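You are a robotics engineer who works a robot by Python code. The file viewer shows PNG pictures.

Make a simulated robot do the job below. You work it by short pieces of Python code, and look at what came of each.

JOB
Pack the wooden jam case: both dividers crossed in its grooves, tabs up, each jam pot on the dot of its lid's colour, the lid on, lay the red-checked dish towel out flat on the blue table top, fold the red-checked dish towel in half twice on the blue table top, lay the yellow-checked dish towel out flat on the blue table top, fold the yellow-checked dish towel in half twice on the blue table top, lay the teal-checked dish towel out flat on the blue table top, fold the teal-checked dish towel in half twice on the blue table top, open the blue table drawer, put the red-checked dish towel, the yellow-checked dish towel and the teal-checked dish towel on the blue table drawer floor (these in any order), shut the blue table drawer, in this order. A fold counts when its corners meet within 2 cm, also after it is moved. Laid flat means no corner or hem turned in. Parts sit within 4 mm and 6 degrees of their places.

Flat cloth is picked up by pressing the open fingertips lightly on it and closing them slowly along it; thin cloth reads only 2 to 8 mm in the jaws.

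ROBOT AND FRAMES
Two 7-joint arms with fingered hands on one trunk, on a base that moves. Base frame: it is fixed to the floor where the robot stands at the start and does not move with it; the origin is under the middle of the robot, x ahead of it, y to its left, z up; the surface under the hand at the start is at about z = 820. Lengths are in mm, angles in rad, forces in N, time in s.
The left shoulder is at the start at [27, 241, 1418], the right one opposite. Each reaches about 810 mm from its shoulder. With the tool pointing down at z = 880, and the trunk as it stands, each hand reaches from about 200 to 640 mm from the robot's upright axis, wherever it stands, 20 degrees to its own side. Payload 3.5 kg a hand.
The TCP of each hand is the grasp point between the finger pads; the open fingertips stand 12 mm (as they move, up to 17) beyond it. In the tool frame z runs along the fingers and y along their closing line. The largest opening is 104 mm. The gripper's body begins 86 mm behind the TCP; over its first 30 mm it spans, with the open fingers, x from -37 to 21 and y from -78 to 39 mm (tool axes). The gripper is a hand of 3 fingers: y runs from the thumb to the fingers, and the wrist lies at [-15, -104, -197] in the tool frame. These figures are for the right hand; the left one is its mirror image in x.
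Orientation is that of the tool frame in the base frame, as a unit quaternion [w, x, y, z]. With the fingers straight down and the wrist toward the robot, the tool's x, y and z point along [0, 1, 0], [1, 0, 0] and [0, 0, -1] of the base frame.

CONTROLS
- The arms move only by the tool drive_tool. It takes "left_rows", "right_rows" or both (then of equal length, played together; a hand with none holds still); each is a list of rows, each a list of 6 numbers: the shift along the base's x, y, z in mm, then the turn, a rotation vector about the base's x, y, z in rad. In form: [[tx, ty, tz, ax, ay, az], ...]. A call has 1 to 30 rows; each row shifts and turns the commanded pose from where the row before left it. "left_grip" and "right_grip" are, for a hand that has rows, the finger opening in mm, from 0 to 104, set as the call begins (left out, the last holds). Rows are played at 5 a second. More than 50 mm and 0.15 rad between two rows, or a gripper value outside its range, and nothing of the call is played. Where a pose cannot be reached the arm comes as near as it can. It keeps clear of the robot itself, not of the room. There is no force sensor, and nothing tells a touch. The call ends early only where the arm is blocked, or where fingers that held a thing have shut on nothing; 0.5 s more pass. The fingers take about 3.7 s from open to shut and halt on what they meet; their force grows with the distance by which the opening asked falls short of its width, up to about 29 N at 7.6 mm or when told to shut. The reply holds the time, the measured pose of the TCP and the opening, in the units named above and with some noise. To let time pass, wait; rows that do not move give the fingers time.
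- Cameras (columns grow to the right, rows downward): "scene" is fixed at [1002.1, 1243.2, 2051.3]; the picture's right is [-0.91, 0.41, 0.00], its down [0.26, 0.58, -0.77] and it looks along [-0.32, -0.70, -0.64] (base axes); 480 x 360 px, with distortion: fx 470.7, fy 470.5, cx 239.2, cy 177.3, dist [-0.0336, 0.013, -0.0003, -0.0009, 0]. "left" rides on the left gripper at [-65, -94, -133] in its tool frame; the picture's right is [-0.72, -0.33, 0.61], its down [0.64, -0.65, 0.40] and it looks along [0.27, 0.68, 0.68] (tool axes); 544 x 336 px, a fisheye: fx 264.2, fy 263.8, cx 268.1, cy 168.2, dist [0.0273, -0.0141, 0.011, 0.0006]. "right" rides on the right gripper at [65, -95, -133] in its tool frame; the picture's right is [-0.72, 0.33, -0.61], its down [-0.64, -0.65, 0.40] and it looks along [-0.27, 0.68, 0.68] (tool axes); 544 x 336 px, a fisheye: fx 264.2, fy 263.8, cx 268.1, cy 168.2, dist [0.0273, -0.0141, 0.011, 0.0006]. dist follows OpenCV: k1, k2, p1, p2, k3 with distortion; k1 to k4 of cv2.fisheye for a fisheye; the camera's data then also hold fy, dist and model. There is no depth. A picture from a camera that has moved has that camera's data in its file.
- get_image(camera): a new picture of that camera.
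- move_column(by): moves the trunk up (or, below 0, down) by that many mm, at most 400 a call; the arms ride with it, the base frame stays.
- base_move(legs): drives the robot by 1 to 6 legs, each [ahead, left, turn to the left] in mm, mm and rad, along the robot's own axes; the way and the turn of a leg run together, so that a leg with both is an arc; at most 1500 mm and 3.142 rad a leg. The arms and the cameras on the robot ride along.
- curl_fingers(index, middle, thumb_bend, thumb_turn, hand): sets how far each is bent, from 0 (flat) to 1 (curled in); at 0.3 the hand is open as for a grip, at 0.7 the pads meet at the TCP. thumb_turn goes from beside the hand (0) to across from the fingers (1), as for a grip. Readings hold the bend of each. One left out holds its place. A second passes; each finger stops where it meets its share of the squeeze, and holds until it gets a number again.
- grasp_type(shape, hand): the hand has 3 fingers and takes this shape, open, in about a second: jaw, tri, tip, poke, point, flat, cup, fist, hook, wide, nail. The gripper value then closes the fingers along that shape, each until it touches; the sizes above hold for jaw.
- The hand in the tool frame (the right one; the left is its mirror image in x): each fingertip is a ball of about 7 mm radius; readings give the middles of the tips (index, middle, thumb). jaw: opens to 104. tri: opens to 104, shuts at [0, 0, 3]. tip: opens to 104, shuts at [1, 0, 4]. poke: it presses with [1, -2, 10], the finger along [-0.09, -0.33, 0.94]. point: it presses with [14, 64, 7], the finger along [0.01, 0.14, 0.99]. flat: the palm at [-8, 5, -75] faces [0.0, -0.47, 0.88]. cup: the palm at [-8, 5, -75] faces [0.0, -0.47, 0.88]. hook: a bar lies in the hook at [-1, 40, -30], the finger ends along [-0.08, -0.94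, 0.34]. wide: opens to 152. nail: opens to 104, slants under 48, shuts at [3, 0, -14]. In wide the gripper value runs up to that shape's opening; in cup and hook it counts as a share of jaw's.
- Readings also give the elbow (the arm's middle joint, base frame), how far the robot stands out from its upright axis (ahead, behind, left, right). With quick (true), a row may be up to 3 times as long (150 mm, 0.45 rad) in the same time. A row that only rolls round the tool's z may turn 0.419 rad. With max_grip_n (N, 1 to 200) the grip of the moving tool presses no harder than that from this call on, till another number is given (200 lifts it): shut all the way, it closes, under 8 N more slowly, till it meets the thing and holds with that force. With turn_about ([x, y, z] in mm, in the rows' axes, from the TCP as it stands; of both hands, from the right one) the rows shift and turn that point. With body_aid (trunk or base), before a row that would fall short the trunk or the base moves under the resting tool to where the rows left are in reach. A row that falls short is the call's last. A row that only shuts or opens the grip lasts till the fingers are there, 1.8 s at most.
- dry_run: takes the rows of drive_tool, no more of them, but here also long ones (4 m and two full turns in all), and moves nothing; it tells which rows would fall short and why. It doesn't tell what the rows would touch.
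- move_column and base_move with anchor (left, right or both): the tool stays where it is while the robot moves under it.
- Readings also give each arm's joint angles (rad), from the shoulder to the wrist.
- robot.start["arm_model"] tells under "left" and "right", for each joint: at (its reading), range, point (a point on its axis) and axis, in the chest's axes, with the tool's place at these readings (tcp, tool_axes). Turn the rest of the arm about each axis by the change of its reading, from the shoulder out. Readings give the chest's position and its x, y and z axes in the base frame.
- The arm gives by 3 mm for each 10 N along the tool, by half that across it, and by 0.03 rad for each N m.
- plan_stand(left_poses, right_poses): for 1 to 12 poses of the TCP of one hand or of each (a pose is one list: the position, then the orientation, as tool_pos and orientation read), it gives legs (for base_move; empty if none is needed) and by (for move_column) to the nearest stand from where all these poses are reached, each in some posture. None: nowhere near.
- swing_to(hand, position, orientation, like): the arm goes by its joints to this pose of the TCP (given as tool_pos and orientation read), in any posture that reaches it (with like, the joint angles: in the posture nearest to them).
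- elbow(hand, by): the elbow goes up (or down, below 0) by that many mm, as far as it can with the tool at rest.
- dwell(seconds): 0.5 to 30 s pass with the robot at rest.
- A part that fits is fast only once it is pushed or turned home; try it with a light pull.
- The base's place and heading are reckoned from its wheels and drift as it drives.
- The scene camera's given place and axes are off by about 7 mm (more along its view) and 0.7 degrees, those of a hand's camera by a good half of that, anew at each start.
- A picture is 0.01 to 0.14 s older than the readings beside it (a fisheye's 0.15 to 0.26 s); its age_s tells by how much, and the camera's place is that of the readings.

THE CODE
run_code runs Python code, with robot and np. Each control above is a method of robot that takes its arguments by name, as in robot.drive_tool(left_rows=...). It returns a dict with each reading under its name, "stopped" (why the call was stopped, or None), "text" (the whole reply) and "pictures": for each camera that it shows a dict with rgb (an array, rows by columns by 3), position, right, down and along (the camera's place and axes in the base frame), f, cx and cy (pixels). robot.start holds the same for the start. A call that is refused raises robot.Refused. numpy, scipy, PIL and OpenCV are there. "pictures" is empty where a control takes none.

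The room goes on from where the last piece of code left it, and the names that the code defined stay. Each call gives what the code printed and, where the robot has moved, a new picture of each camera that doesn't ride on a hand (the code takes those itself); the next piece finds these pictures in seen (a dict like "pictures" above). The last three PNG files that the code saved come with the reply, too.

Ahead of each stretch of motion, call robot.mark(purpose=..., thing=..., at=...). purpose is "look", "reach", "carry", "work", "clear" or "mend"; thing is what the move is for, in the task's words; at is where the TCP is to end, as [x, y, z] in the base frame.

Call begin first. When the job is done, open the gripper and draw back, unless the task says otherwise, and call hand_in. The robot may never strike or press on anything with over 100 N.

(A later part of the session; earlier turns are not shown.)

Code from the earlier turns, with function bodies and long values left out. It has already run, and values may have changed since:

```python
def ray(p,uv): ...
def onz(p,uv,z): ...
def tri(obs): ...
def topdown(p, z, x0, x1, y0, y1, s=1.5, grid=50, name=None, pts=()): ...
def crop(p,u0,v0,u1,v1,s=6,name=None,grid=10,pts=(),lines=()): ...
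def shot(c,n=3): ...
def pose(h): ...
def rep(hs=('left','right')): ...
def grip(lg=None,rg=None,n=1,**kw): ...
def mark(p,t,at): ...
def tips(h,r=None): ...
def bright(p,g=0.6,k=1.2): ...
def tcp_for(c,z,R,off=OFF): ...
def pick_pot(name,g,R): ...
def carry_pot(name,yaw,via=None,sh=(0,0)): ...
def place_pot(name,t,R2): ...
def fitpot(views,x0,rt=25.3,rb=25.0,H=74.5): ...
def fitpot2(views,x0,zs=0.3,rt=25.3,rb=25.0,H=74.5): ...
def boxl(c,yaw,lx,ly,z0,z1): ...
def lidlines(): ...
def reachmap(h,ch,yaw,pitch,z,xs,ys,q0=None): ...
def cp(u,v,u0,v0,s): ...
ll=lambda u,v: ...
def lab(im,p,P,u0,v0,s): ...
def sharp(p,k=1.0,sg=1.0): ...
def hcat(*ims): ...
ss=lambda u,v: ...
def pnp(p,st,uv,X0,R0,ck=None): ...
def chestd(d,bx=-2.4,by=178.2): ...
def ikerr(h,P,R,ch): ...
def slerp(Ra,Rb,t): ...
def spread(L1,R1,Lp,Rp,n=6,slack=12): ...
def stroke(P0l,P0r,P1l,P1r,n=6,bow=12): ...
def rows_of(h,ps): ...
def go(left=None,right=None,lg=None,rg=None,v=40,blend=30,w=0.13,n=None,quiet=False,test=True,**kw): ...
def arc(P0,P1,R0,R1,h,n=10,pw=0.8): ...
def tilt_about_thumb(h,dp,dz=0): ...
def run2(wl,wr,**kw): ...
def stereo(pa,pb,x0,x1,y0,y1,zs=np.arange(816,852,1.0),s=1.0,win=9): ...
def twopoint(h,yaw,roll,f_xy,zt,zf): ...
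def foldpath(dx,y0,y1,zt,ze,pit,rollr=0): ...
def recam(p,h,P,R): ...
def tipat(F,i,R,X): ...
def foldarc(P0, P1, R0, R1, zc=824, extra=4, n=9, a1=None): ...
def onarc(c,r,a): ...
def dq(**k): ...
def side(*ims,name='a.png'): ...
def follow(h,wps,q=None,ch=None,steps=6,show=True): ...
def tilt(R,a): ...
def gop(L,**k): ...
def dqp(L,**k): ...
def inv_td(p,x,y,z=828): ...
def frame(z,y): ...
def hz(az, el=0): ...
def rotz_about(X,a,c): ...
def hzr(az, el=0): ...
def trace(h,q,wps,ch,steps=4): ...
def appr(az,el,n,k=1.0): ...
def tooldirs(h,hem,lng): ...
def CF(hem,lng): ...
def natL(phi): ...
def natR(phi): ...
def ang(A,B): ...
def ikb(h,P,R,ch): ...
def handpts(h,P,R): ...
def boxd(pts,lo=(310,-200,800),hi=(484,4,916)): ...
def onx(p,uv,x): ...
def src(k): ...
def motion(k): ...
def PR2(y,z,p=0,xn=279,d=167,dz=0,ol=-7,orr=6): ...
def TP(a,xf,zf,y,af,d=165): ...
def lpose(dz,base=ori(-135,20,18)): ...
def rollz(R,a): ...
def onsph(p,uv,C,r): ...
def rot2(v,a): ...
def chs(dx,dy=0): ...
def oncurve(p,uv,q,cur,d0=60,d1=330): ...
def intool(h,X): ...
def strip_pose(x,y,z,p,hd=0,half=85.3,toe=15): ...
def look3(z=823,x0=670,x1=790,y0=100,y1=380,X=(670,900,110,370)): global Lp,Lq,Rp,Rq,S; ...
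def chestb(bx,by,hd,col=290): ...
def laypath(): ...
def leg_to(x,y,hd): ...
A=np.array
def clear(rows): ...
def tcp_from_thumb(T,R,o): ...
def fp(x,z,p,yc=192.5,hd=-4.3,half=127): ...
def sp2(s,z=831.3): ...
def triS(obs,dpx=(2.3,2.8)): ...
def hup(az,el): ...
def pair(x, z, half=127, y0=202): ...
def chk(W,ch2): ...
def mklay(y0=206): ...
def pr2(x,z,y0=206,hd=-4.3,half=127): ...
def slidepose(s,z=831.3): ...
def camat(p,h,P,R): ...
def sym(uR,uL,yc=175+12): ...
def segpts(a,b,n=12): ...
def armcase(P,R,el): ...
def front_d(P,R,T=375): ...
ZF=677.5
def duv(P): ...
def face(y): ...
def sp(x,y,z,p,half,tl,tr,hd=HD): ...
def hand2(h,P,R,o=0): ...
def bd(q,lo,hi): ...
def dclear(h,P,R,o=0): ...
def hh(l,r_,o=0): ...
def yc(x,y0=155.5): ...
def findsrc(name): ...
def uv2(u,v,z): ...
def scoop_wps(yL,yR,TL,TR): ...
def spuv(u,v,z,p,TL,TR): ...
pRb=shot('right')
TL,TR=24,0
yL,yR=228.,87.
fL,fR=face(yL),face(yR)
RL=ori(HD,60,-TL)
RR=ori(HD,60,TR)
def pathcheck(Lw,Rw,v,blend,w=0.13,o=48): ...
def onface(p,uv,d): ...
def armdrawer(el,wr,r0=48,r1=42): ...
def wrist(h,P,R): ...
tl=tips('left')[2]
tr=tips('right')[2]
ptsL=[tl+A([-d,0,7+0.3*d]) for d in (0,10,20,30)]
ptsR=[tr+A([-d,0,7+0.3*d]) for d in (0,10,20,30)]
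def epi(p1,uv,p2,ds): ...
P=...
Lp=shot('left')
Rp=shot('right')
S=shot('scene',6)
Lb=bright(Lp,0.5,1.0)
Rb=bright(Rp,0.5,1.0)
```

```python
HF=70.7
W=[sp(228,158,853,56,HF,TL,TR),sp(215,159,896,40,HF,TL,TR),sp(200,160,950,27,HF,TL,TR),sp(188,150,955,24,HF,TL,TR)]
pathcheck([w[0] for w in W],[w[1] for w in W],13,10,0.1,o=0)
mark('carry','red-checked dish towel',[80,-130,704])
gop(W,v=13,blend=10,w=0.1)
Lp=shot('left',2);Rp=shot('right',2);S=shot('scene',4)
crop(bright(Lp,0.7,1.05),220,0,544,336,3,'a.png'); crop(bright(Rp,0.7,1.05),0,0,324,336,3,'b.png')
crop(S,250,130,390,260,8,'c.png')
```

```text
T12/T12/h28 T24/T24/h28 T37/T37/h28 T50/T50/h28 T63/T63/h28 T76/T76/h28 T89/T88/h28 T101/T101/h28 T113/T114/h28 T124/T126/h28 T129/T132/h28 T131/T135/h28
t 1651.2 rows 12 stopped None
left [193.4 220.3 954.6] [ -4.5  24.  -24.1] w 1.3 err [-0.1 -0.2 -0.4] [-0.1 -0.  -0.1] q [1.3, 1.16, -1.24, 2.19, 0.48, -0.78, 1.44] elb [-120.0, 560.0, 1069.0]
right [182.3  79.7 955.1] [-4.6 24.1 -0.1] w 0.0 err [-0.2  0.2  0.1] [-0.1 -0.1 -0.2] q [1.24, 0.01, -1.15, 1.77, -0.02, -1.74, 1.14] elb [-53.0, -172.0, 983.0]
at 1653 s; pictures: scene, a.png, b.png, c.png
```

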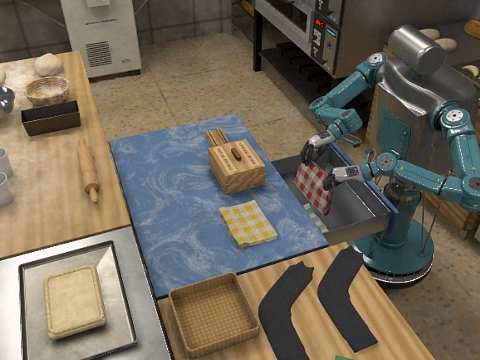

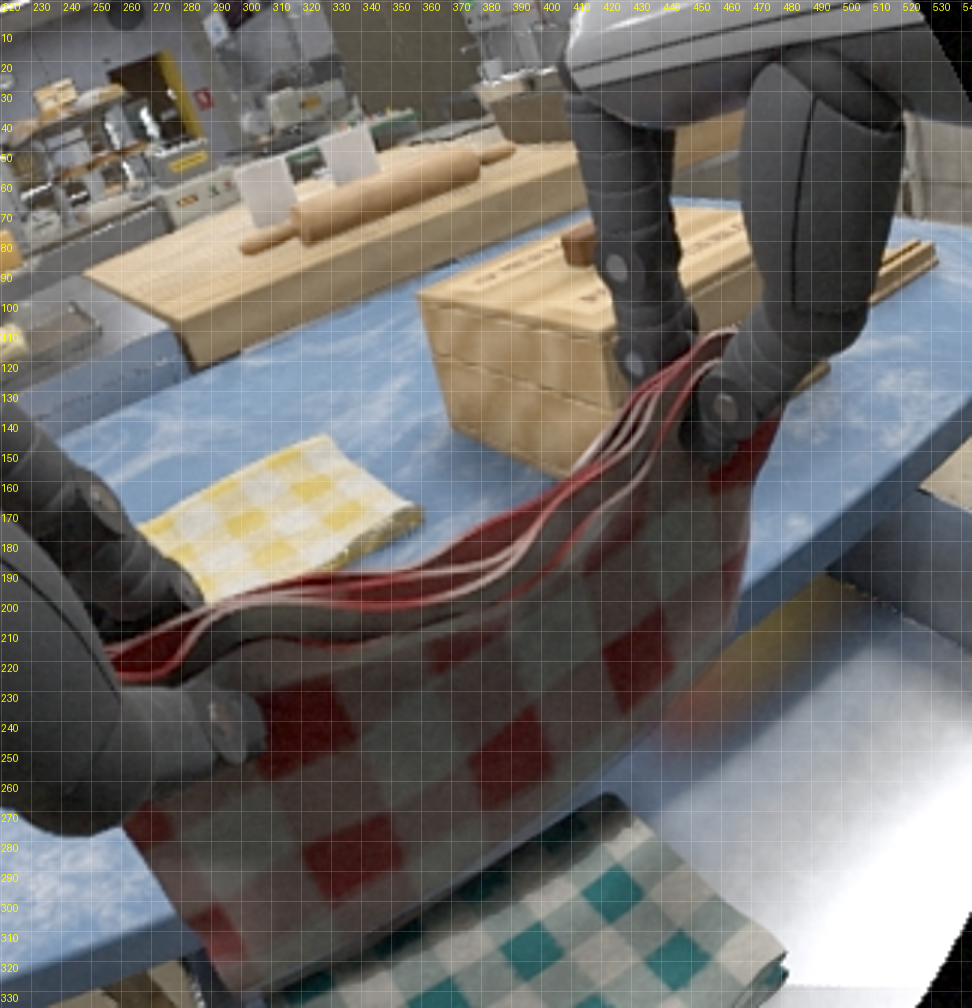

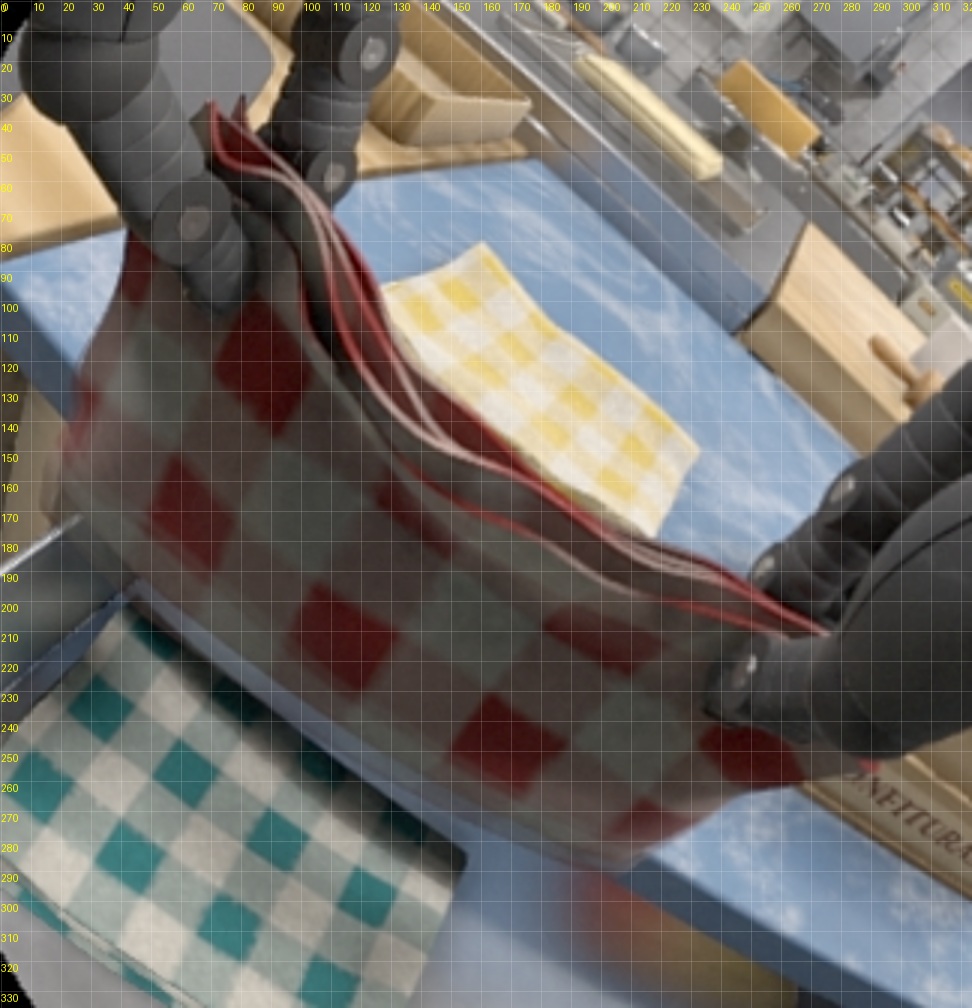

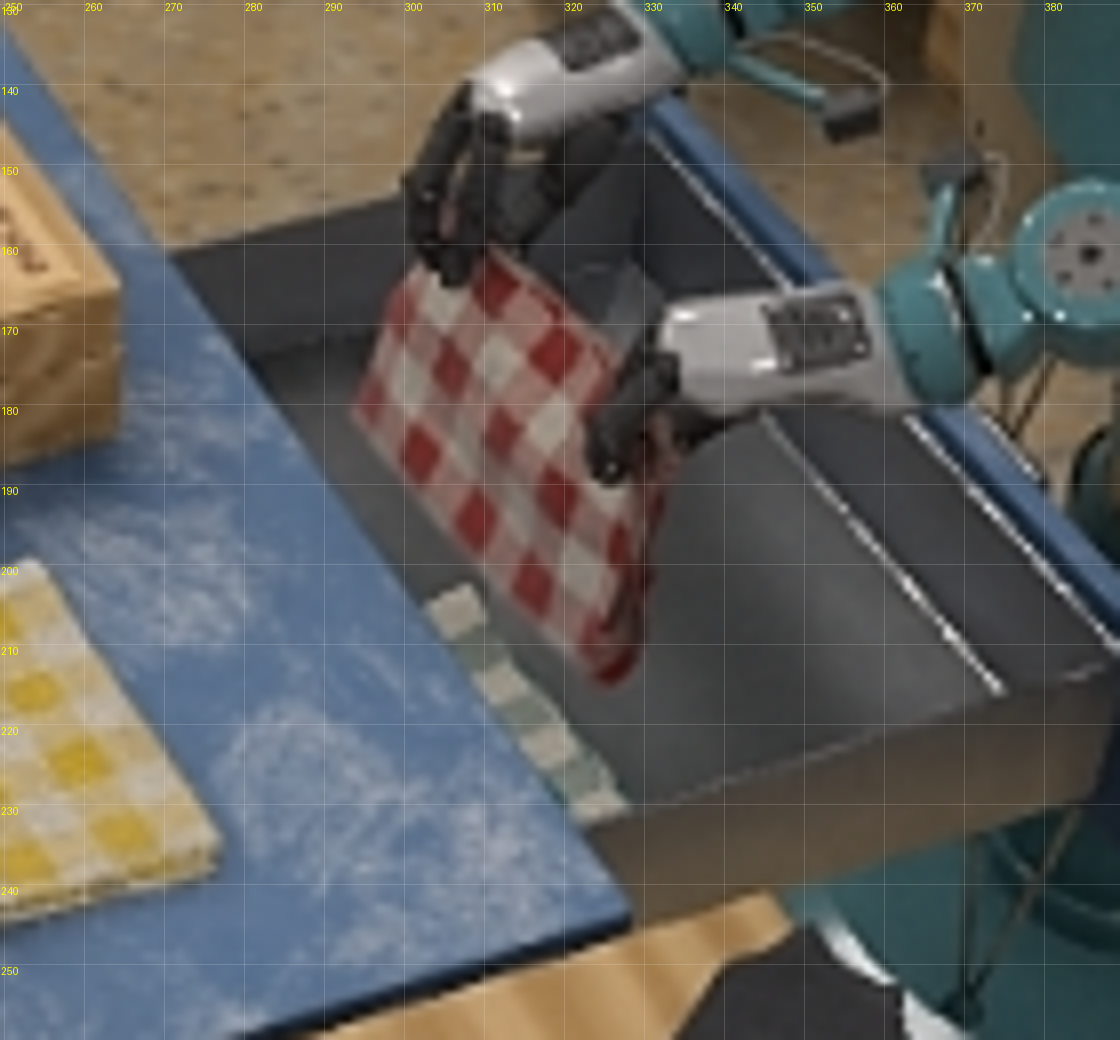

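```python
for nm,ul,ur in (('red br',(462,208),(205,289)),('red bl',(293,329),(17,170)),('teal far right',(419,265),(155,287))):
    X,e=tri([(Lp,ul),(Rp,ur)]); print(nm,X.round(),np.round(e,1).ravel(),duv(X).round())
print('teal near right',duv(onz(Lp,(478,320),686)).round(),duv(onz(Lp,(419,265),684)).round())
wall=[uv2(u,-463,z) for u in range(100,446,23) for z in (ZF,768)]+[uv2(445,v,ZF) for v in range(-463,0,30)]
crop(bright(pRb,0.7,1.05),0,100,300,336,4,'a.png',grid=50,pts=wall)
print(duv(pose('left')[0]).round(),duv(pose('right')[0]).round())
```

```text
red br [195.  42. 843.] [ 0.7  1.3  1.  -1.3] [[ 300. -230.  843.]]
red bl [198. 255. 823.] [ 1.8  3.8  2.9 -3.3] [[286. -18. 823.]]
teal far right [292.  29. 648.] [ 0.4  0.7  0.5 -0.7] [[ 398. -236.  648.]]
teal near right [[ 240. -225.  686.]] [[ 376. -220.  684.]]
[[284. -53. 955.]] [[ 284. -194.  955.]]
at 1653 s; pictures: a.png
```

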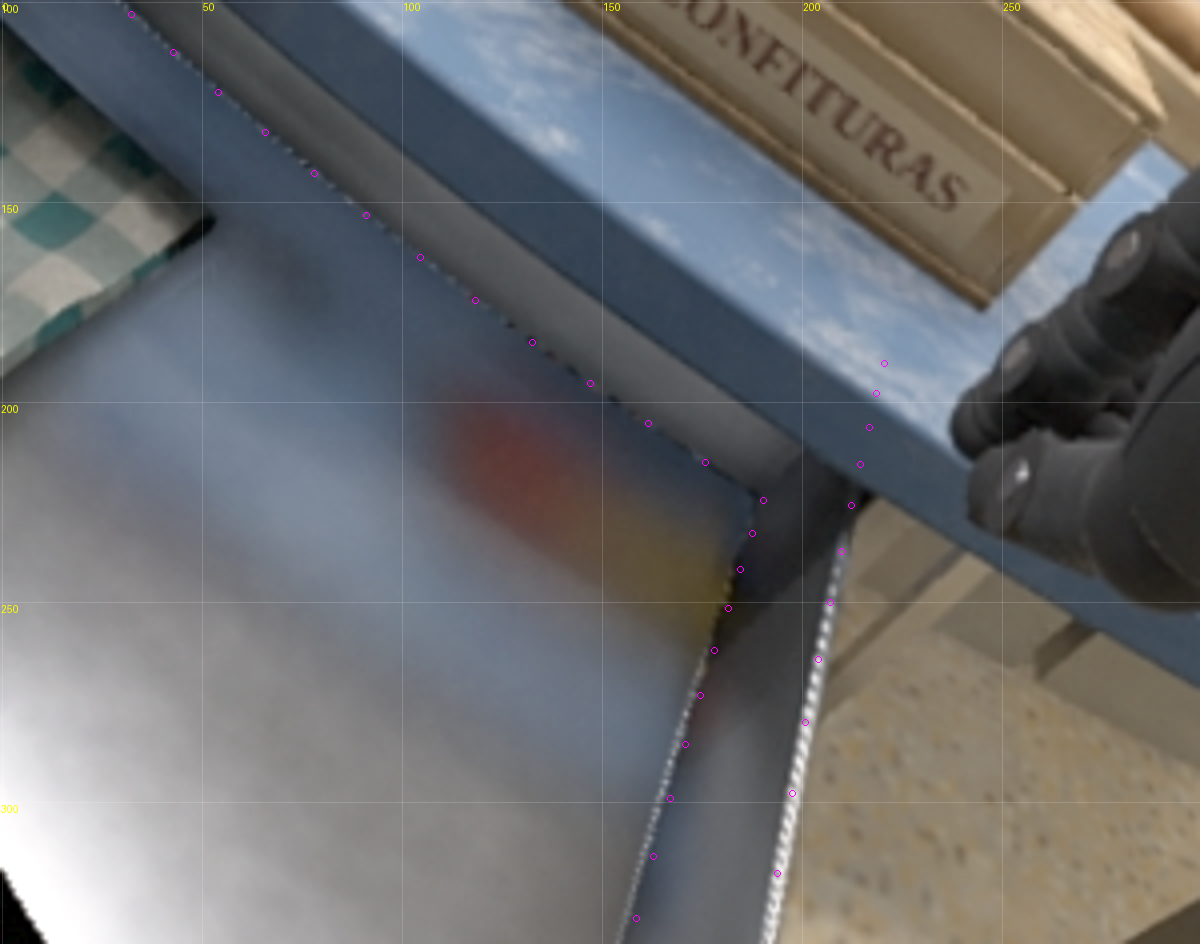

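```python
VR=-344
W=[spuv(284,-290,935,25,TL,TR),spuv(287,VR,885,27,TL,TR),spuv(294,VR,818,29,TL,TR)]
pathcheck([w[0] for w in W],[w[1] for w in W],17,25,0.1,o=0)
gop(W,v=17,blend=25,w=0.1)
Lp=shot('left',2);Rp=shot('right',2);S=shot('scene',4)
crop(bright(Lp,0.6,1.05),220,0,544,336,3,'a.png'); crop(bright(Rp,0.6,1.05),0,0,324,336,3,'b.png')
crop(S,250,130,390,260,8,'c.png')
```

```text
T130/T134/h28 T128/T132/h28 T126/T130/h28 T124/T128/h28 T122/T127/h28 T121/T125/h28 T119/T123/h28 T117/T121/h28 T115/T119/h28 T113/T117/h28 T109/T113/h28 T98/T102/h28 T87/T92/h28 T77/T81/h28 T66/T70/h28 T52/T56/h28 T38/T42/h28 T27/T31/h28 T22/T24/h28 T21/T23/h28
t 1657.7 rows 20 stopped None
left [185.9   0.4 818.2] [ -4.5  28.9 -24. ] w 1.3 err [0.2 0.9 0.2] [0.  0.1 0. ] q [1.09, 0.4, -1.45, 1.77, -0.25, -1.02, 1.78] elb [-44.0, 380.0, 946.0]
right [ 174.9 -140.8  817.8] [-4.5 28.9  0.1] w 0.0 err [ 0.3  0.7 -0.2] [ 0.1  0.1 -0. ] q [0.81, 0.72, -1.07, 2.01, -0.19, -1.16, 1.27] elb [-184.0, -362.0, 934.0]
at 1659 s; pictures: scene, a.png, b.png, c.png
```

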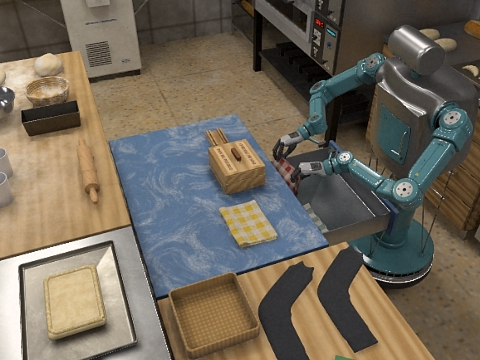

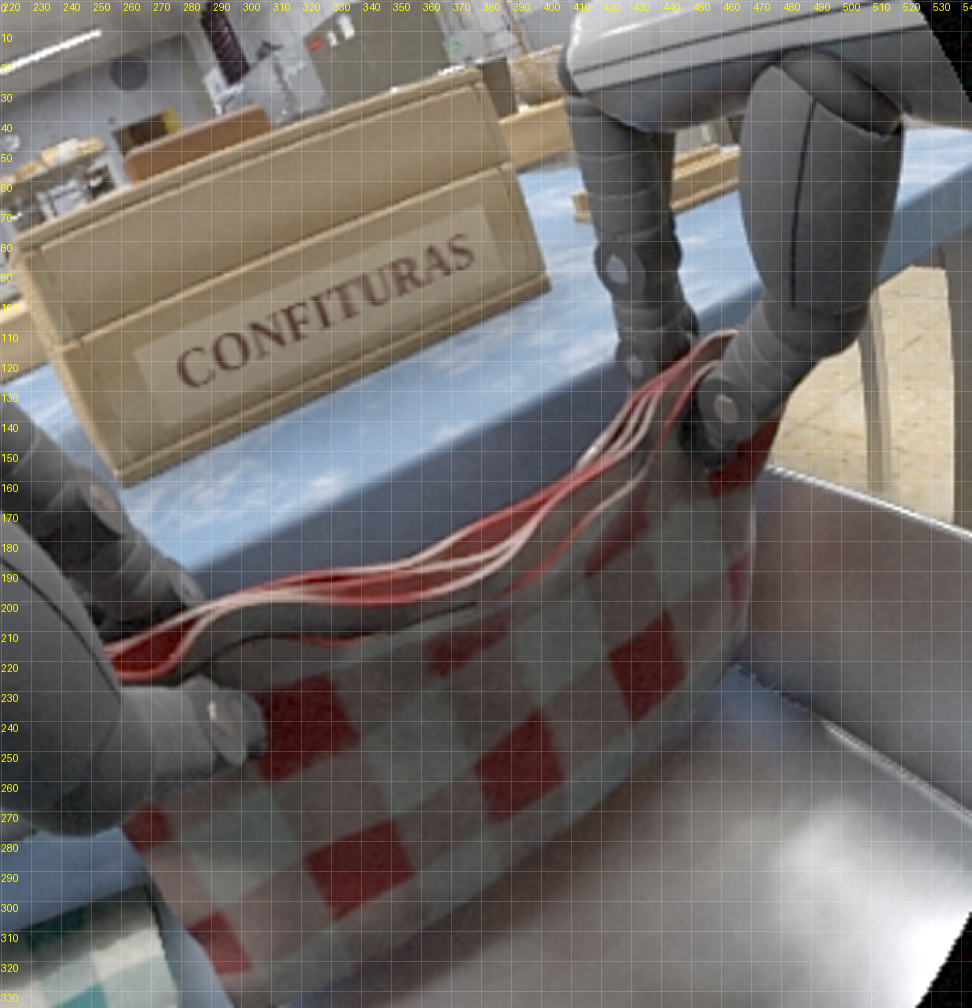

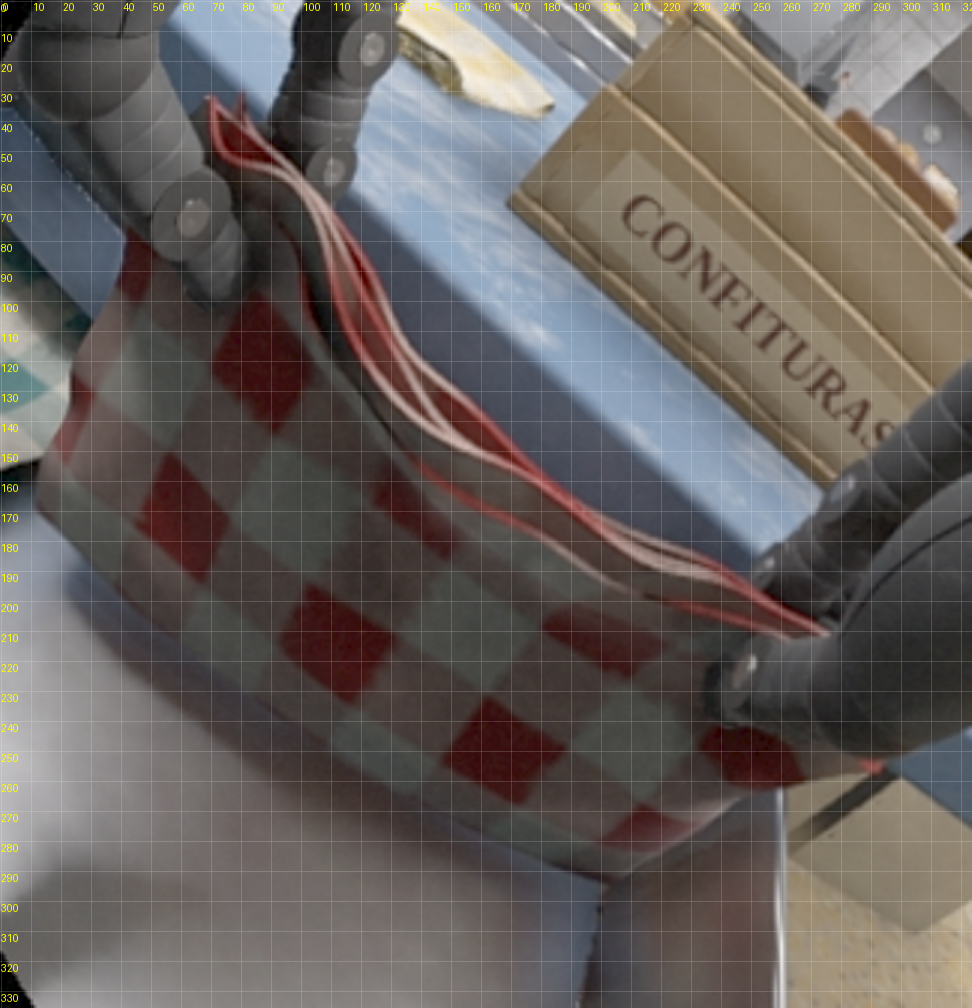

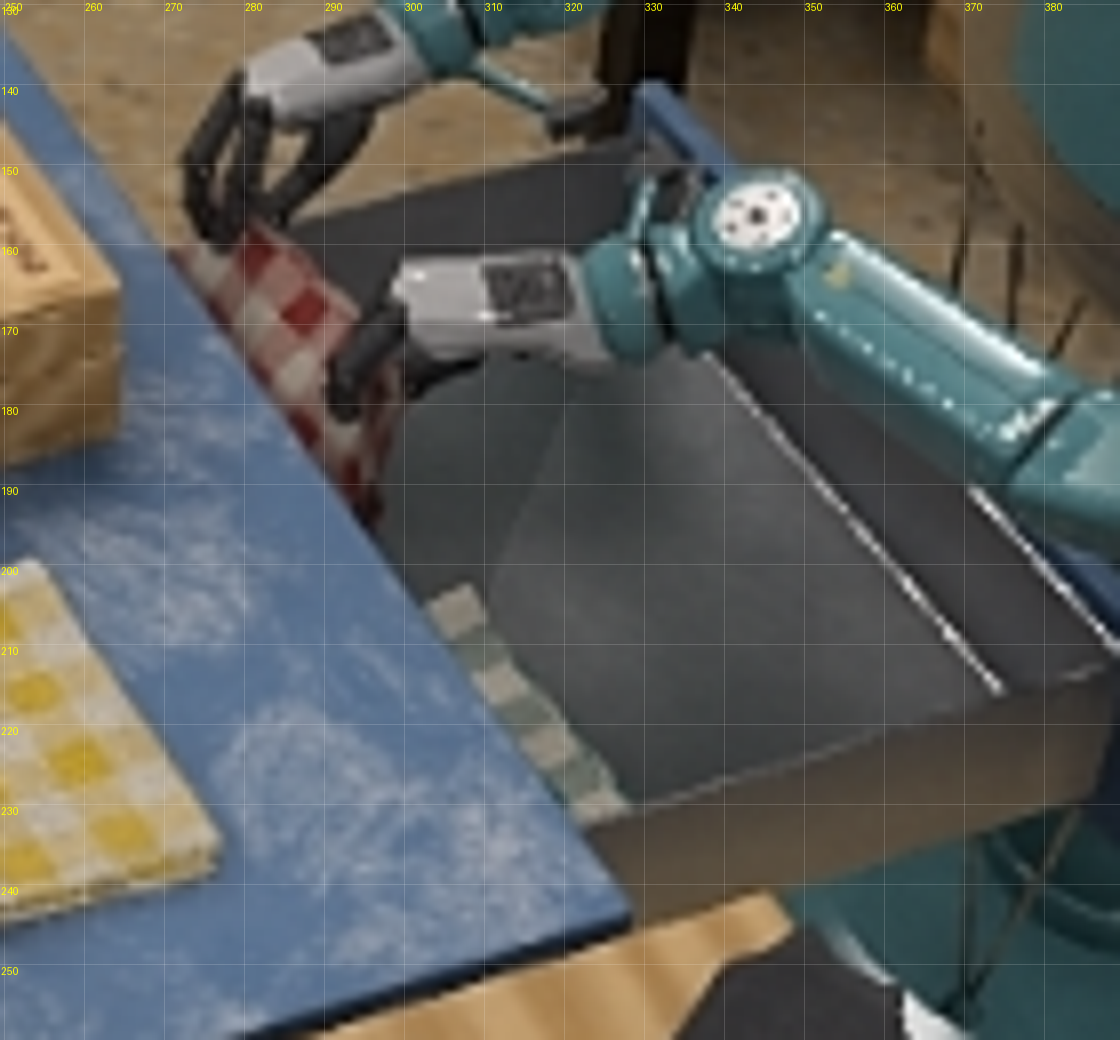

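```python
for nm,ul,ur in (('red br',(464,214),(203,292)),('red bl',(298,336),(11,168)),('sq',(386,270),(113,227)),('sq2',(431,240),(170,267)),('sq3',(328,306),(66,194))):
    X,e=tri([(Lp,ul),(Rp,ur)]); print(nm,X.round(),np.round(e,1).ravel(),duv(X).round())
print('wall floor',duv(onz(Rp,(198,300),ZF)).round(),duv(onz(Lp,(490,241),ZF)).round(),'teal edge',duv(onz(Lp,(275,330),686)).round(),duv(onz(Lp,(266,296),686)).round())
W=[spuv(289,VR,802,29,TL,TR),spuv(259,VR,783,28,TL,TR),spuv(231,VR,752,25,TL,TR),spuv(203,VR,720,21,TL,TR),spuv(194,VR,705,20,TL,TR)]
pathcheck([w[0] for w in W],[w[1] for w in W],9,10,0.1,o=0)
print(dq(left=[w[0] for w in W],right=[w[1] for w in W],v=9))
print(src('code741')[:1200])
```

```text
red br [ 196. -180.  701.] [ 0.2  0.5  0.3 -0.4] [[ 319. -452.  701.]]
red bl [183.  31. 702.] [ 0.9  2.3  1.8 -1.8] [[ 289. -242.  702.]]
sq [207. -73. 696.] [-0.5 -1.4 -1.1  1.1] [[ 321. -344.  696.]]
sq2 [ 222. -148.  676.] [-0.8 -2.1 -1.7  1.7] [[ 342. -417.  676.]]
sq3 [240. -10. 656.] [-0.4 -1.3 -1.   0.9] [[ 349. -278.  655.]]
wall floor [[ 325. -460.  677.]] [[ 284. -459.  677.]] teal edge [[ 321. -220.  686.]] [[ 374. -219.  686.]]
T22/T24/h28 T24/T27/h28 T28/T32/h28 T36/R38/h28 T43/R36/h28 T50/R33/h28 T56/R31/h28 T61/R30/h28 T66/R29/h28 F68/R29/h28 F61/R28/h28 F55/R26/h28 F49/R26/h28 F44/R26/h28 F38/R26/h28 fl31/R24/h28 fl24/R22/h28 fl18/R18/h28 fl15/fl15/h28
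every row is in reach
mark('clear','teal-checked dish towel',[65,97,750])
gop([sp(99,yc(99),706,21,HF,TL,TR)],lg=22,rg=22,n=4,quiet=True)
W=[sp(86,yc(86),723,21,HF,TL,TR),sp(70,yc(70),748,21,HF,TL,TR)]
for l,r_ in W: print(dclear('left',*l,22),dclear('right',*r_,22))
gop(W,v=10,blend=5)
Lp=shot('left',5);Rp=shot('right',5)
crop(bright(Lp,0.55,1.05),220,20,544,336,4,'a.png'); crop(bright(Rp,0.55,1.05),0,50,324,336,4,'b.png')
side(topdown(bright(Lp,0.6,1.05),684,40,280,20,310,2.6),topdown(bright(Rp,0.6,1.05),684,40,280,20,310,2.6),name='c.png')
at 1662 s; pictures: scene
```

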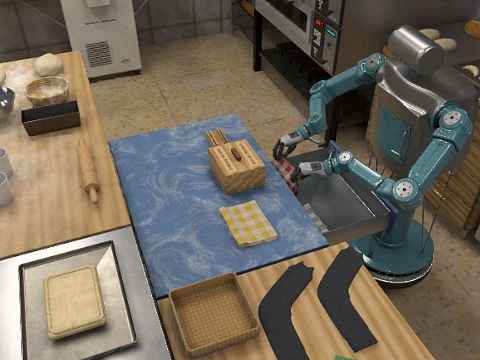

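```python
VR=-341
W=[spuv(291,VR,800,29,TL,TR),spuv(261,VR,781,28,TL,TR),spuv(232,VR,750,25,TL,TR),spuv(203,VR,720,21,TL,TR),spuv(193,VR,705,20,TL,TR)]
gop(W,v=9,blend=8,w=0.1)
Lp=shot('left',3);Rp=shot('right',3);S=shot('scene',4)
crop(bright(Lp,0.55,1.05),220,0,544,336,3,'a.png'); crop(bright(Rp,0.55,1.05),0,0,324,336,3,'b.png')
crop(S,250,130,390,260,8,'c.png')
```

```text
t 1665.7 rows 19 stopped None
left [ 86.   10.9 706.2] [ -4.4  20.  -24. ] w 1.3 err [0.8 0.5 1.2] [-0.  -0.   0.1] q [0.84, 0.41, -1.54, 1.78, -0.41, -1.05, 1.89] elb [-97.0, 388.0, 896.0]
right [  75.1 -130.1  705.1] [-4.6 20.1  0.2] w 0.0 err [1.  0.5 0.1] [ 0.2 -0.1  0. ] q [0.57, 0.75, -1.18, 2.02, -0.37, -1.15, 1.42] elb [-240.0, -364.0, 907.0]
at 1666 s; pictures: scene, a.png, b.png, c.png
```

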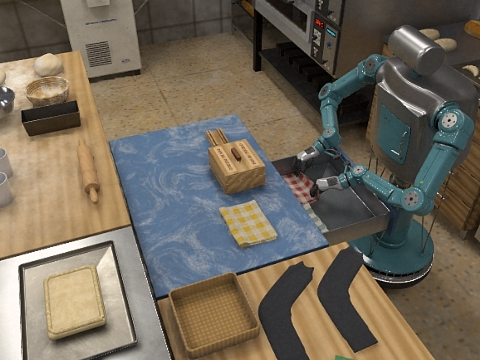

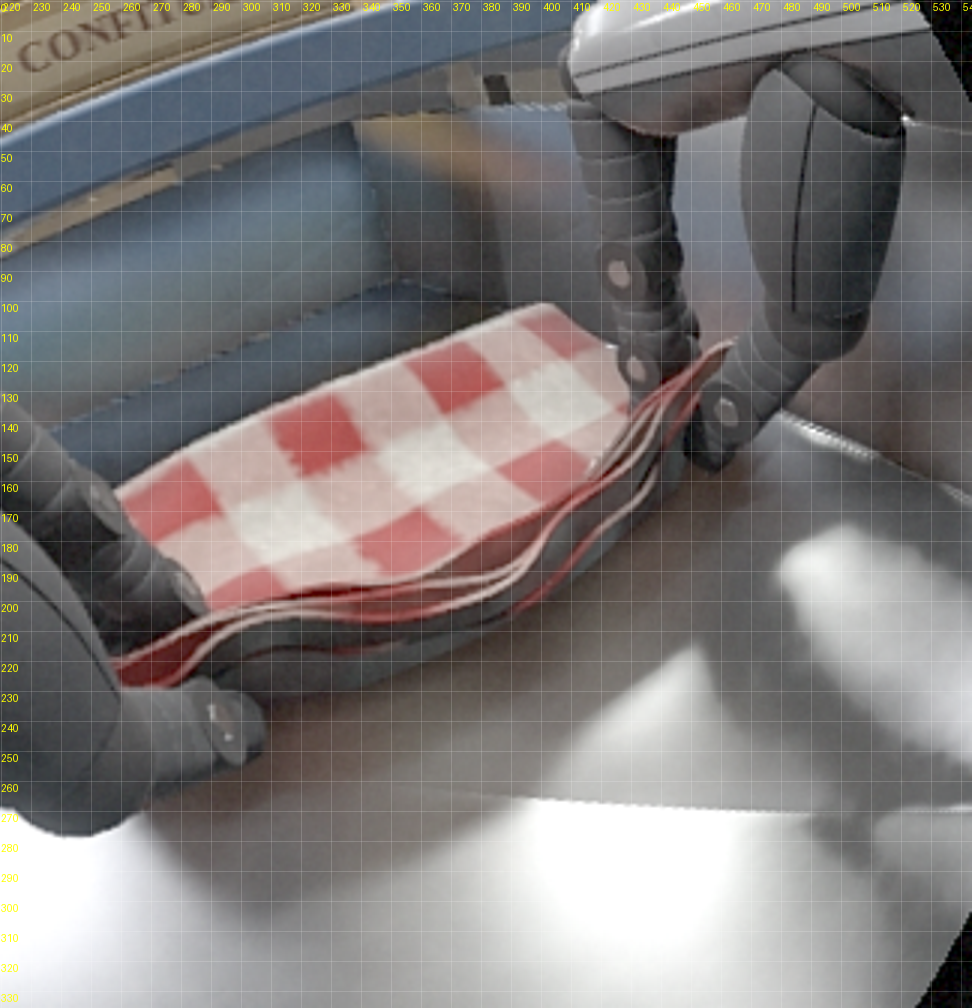

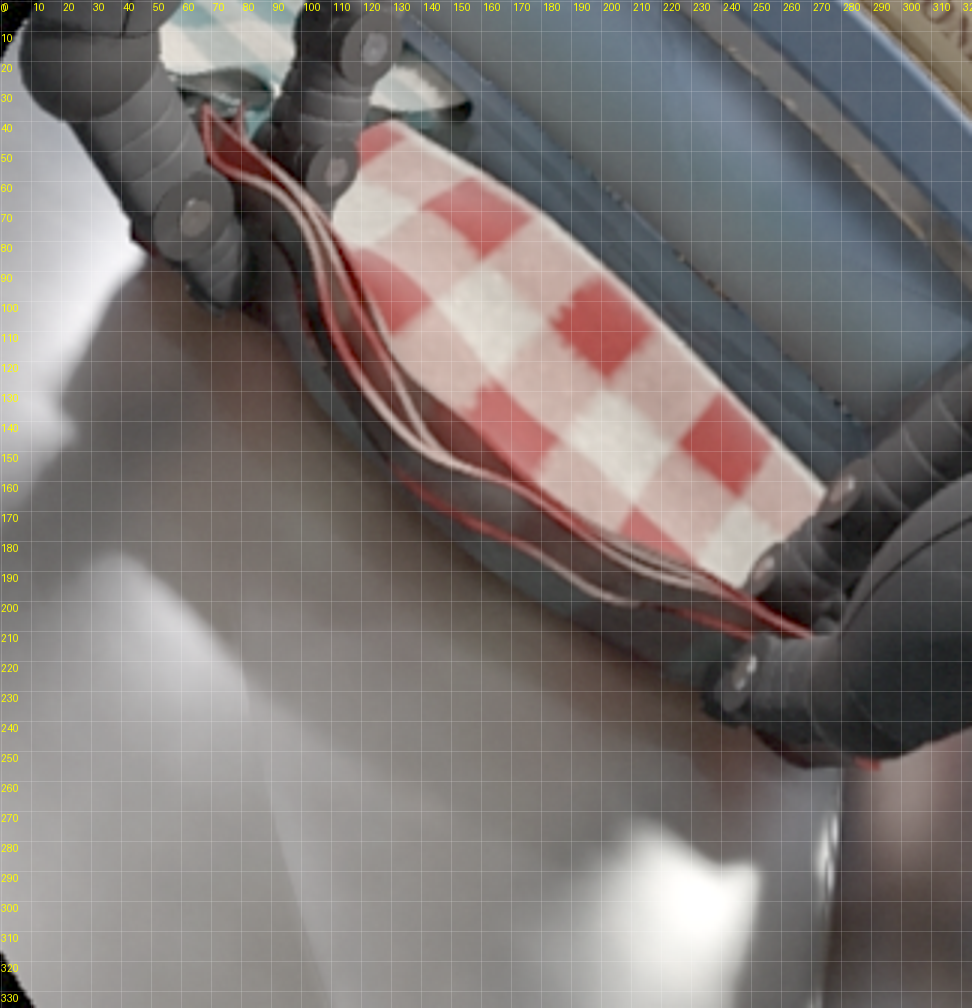

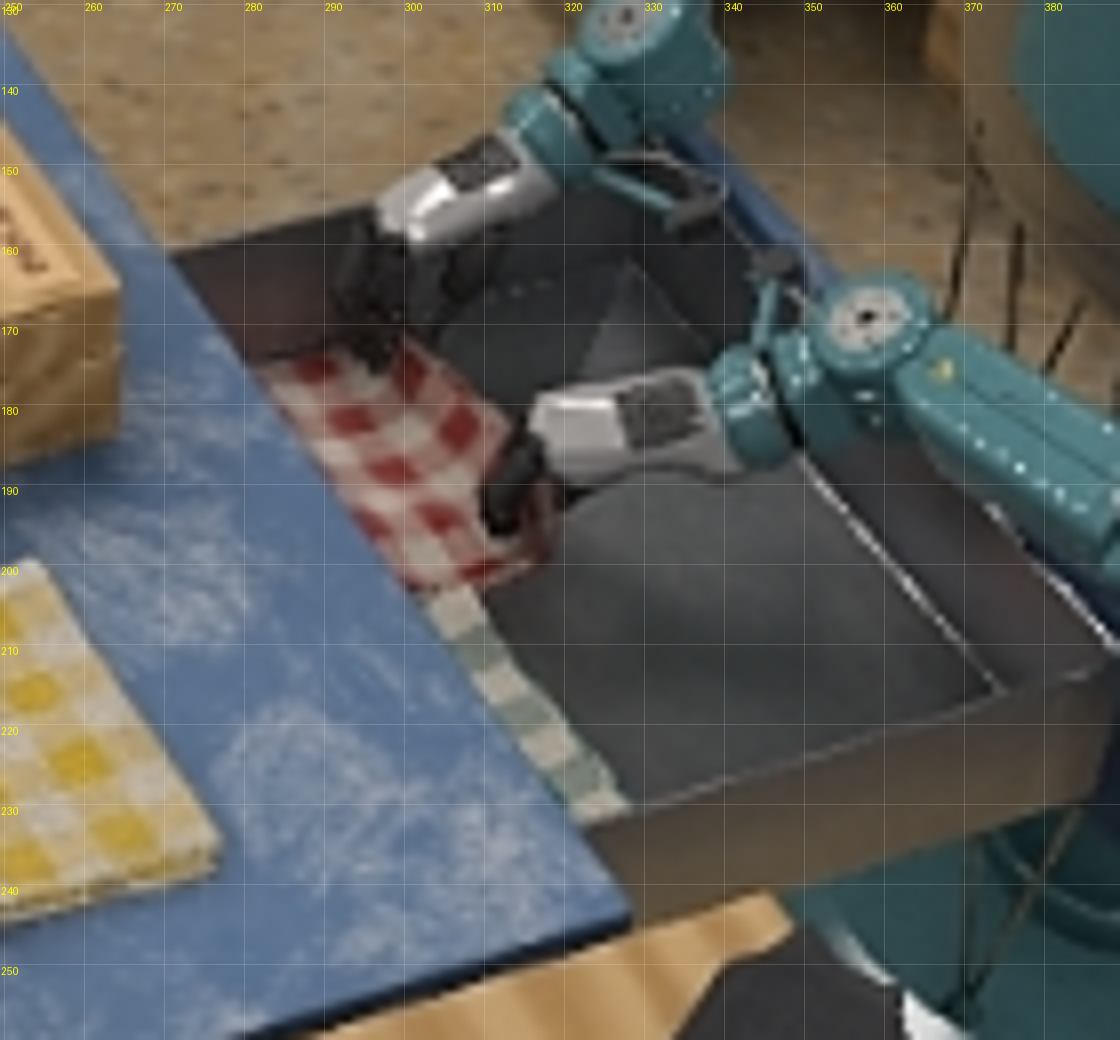

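```python
mark('clear','red-checked dish towel',[45,-128,750])
gop([spuv(192,VR,707,20,TL,TR)],lg=22,rg=22,n=4,quiet=True)
W=[spuv(179,VR,724,20,TL,TR),spuv(163,VR,749,20,TL,TR)]
pathcheck([w[0] for w in W],[w[1] for w in W],10,5,0.1,o=22)
gop(W,v=10,blend=5)
Lp=shot('left',5);Rp=shot('right',5)
crop(bright(Lp,0.55,1.05),220,20,544,336,4,'a.png'); crop(bright(Rp,0.55,1.05),0,20,324,336,4,'b.png')
side(topdown(bright(Lp,0.6,1.05),684,20,260,-200,90,2.6),topdown(bright(Rp,0.6,1.05),684,20,260,-200,90,2.6),name='c.png')
```

```text
fl17/fl16/h28 F23/fl23/h28 F28/R28/h28 F34/R29/h28 F40/R29/h28 F46/R30/h28 F47/R30/h28
t 1669.3 rows 7 stopped None
left [ 56.4  13.3 749.6] [ -4.4  19.9 -24. ] w 21.0 err [1.1 0.6 0.6] [0.  0.1 0.1] q [0.84, 0.45, -1.54, 2.0, -0.37, -1.22, 1.82] elb [-97.0, 398.0, 900.0]
right [  44.9 -127.7  748.5] [-4.6 20.1  0.2] w 23.1 err [ 0.7  0.5 -0.5] [ 0.2 -0.1  0. ] q [0.54, 0.81, -1.16, 2.24, -0.34, -1.3, 1.36] elb [-251.0, -378.0, 916.0]
at 1669 s; pictures: scene, a.png, b.png, c.png
```

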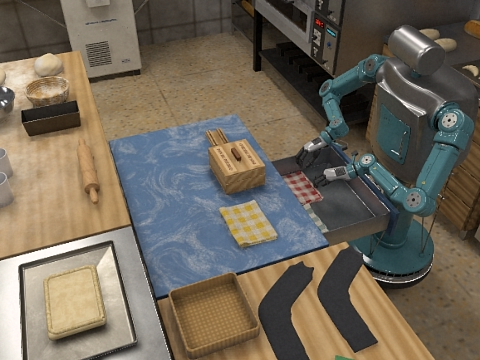

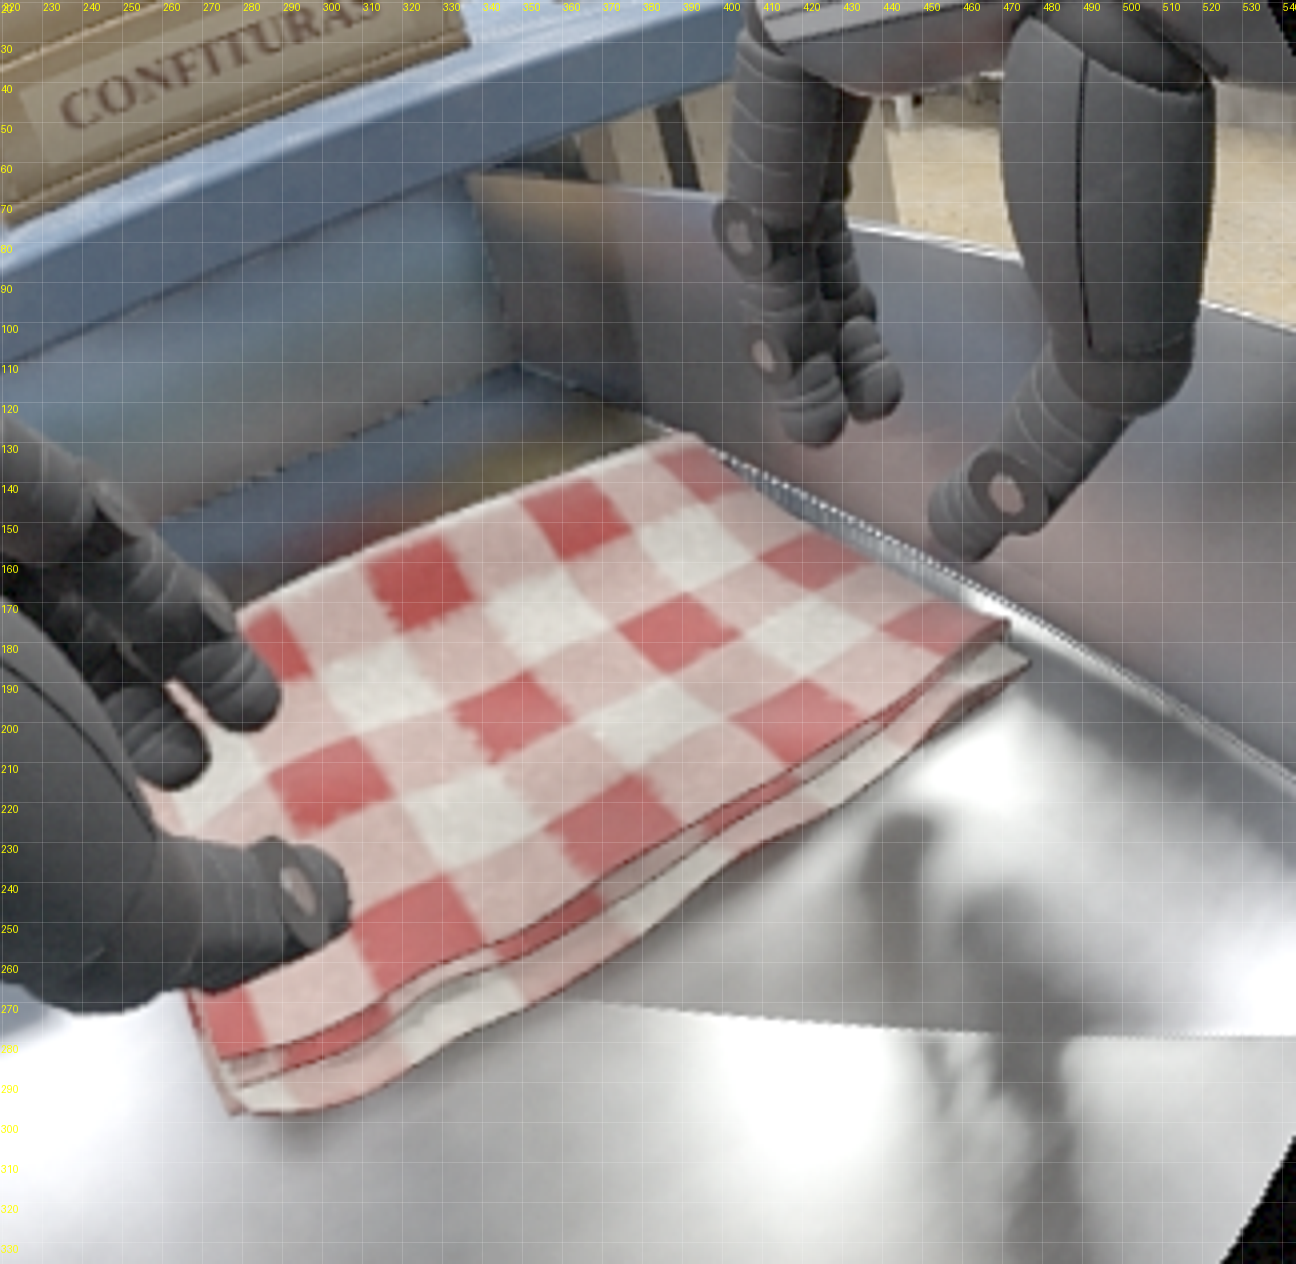

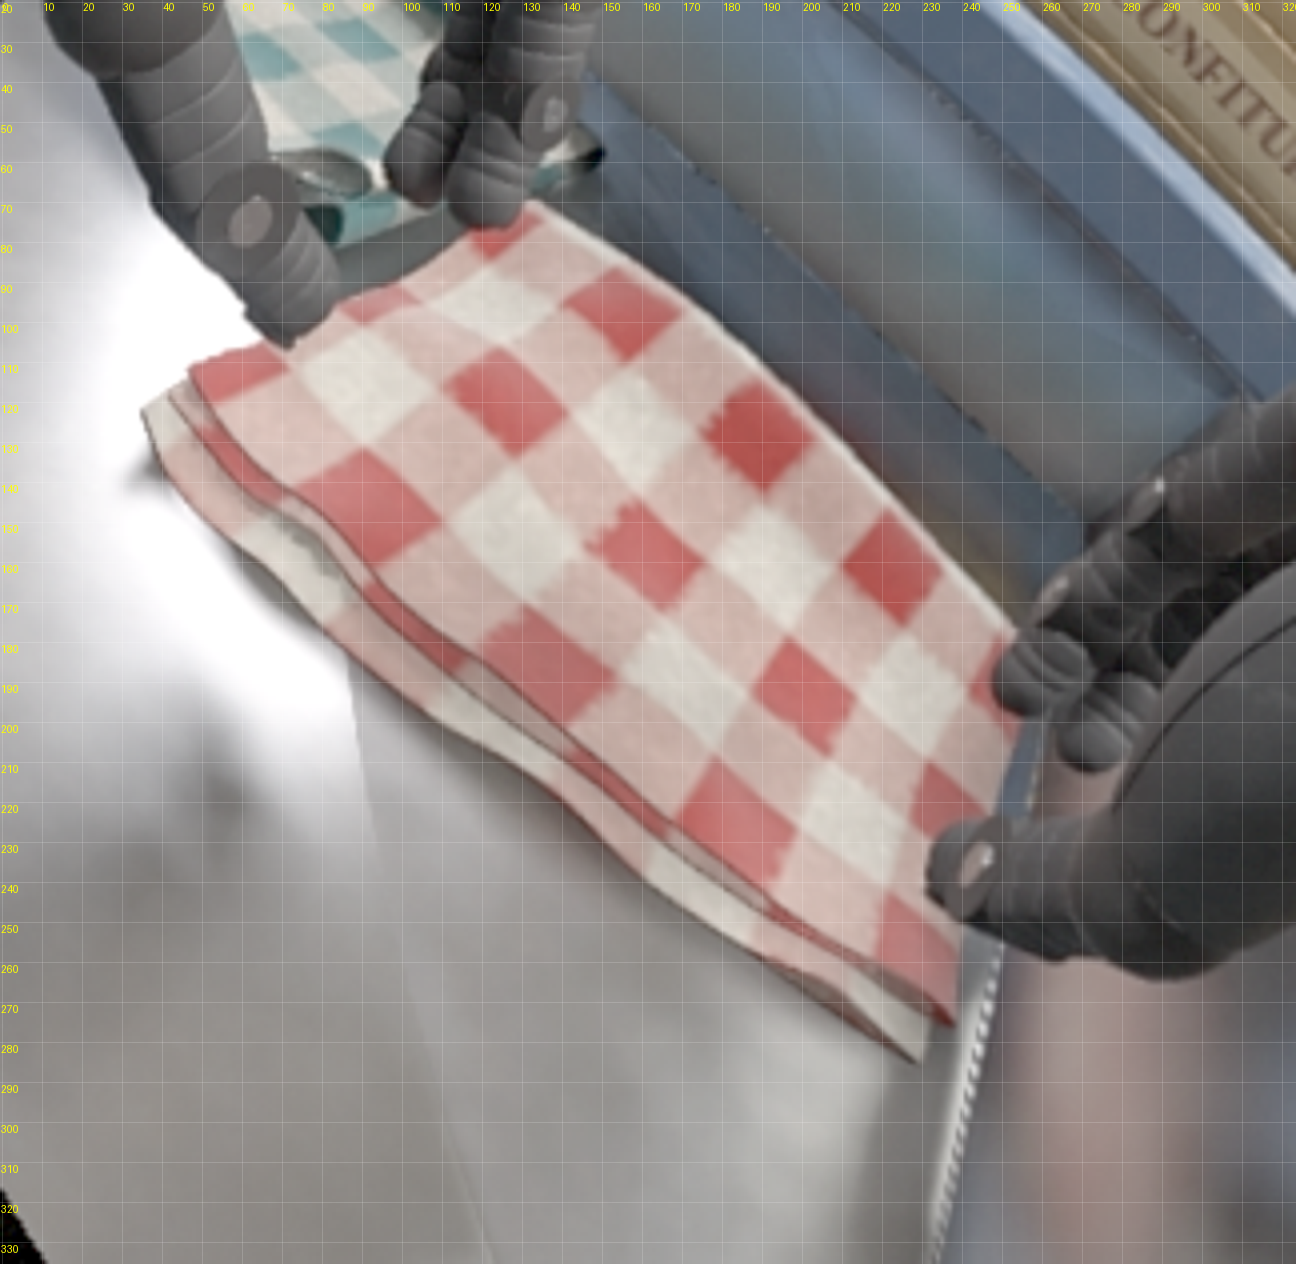

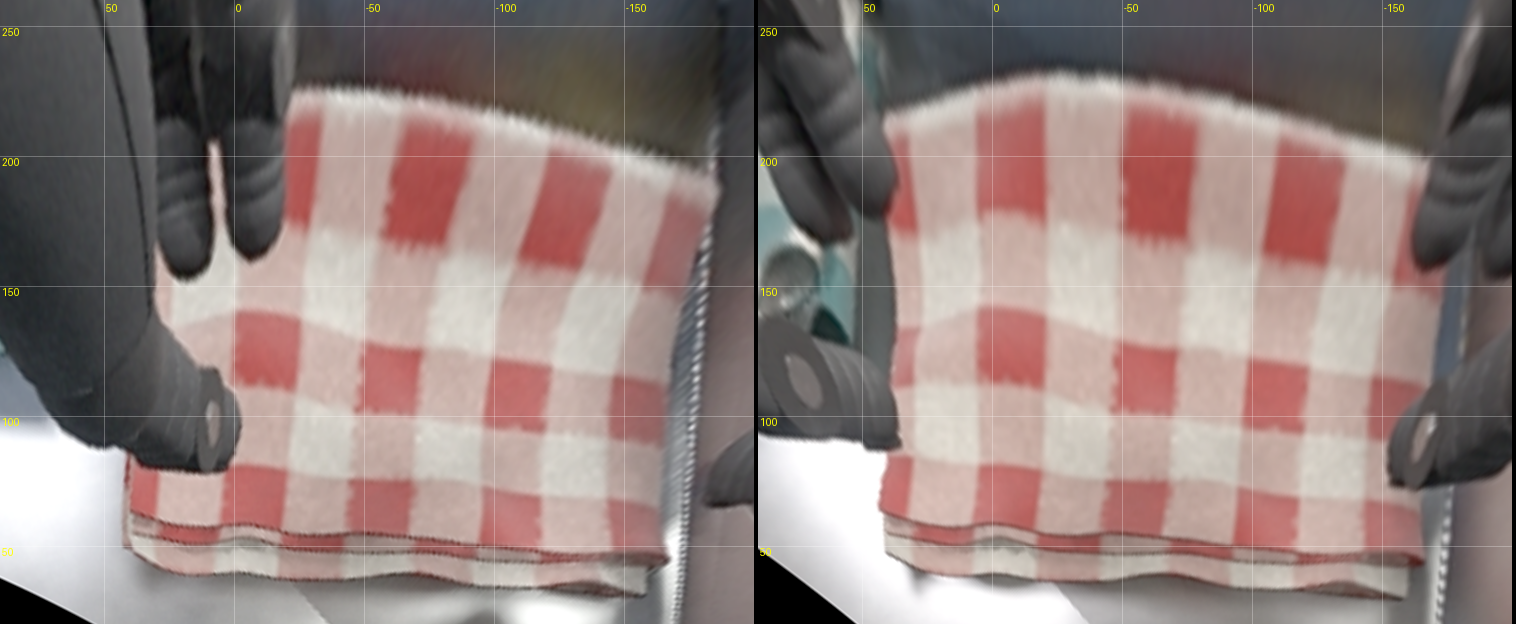

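```python
a=crop(Lp,255,262,305,307,14,None,grid=10); b=crop(Rp,20,95,70,140,14,None,grid=10); side(a,b,name='c.png')
a=crop(Lp,445,160,495,205,14,None,grid=10); b=crop(Rp,200,250,250,295,14,None,grid=10); side(a,b,name='d.png')
```

```text
at 1669 s; pictures: c.png, d.png
```

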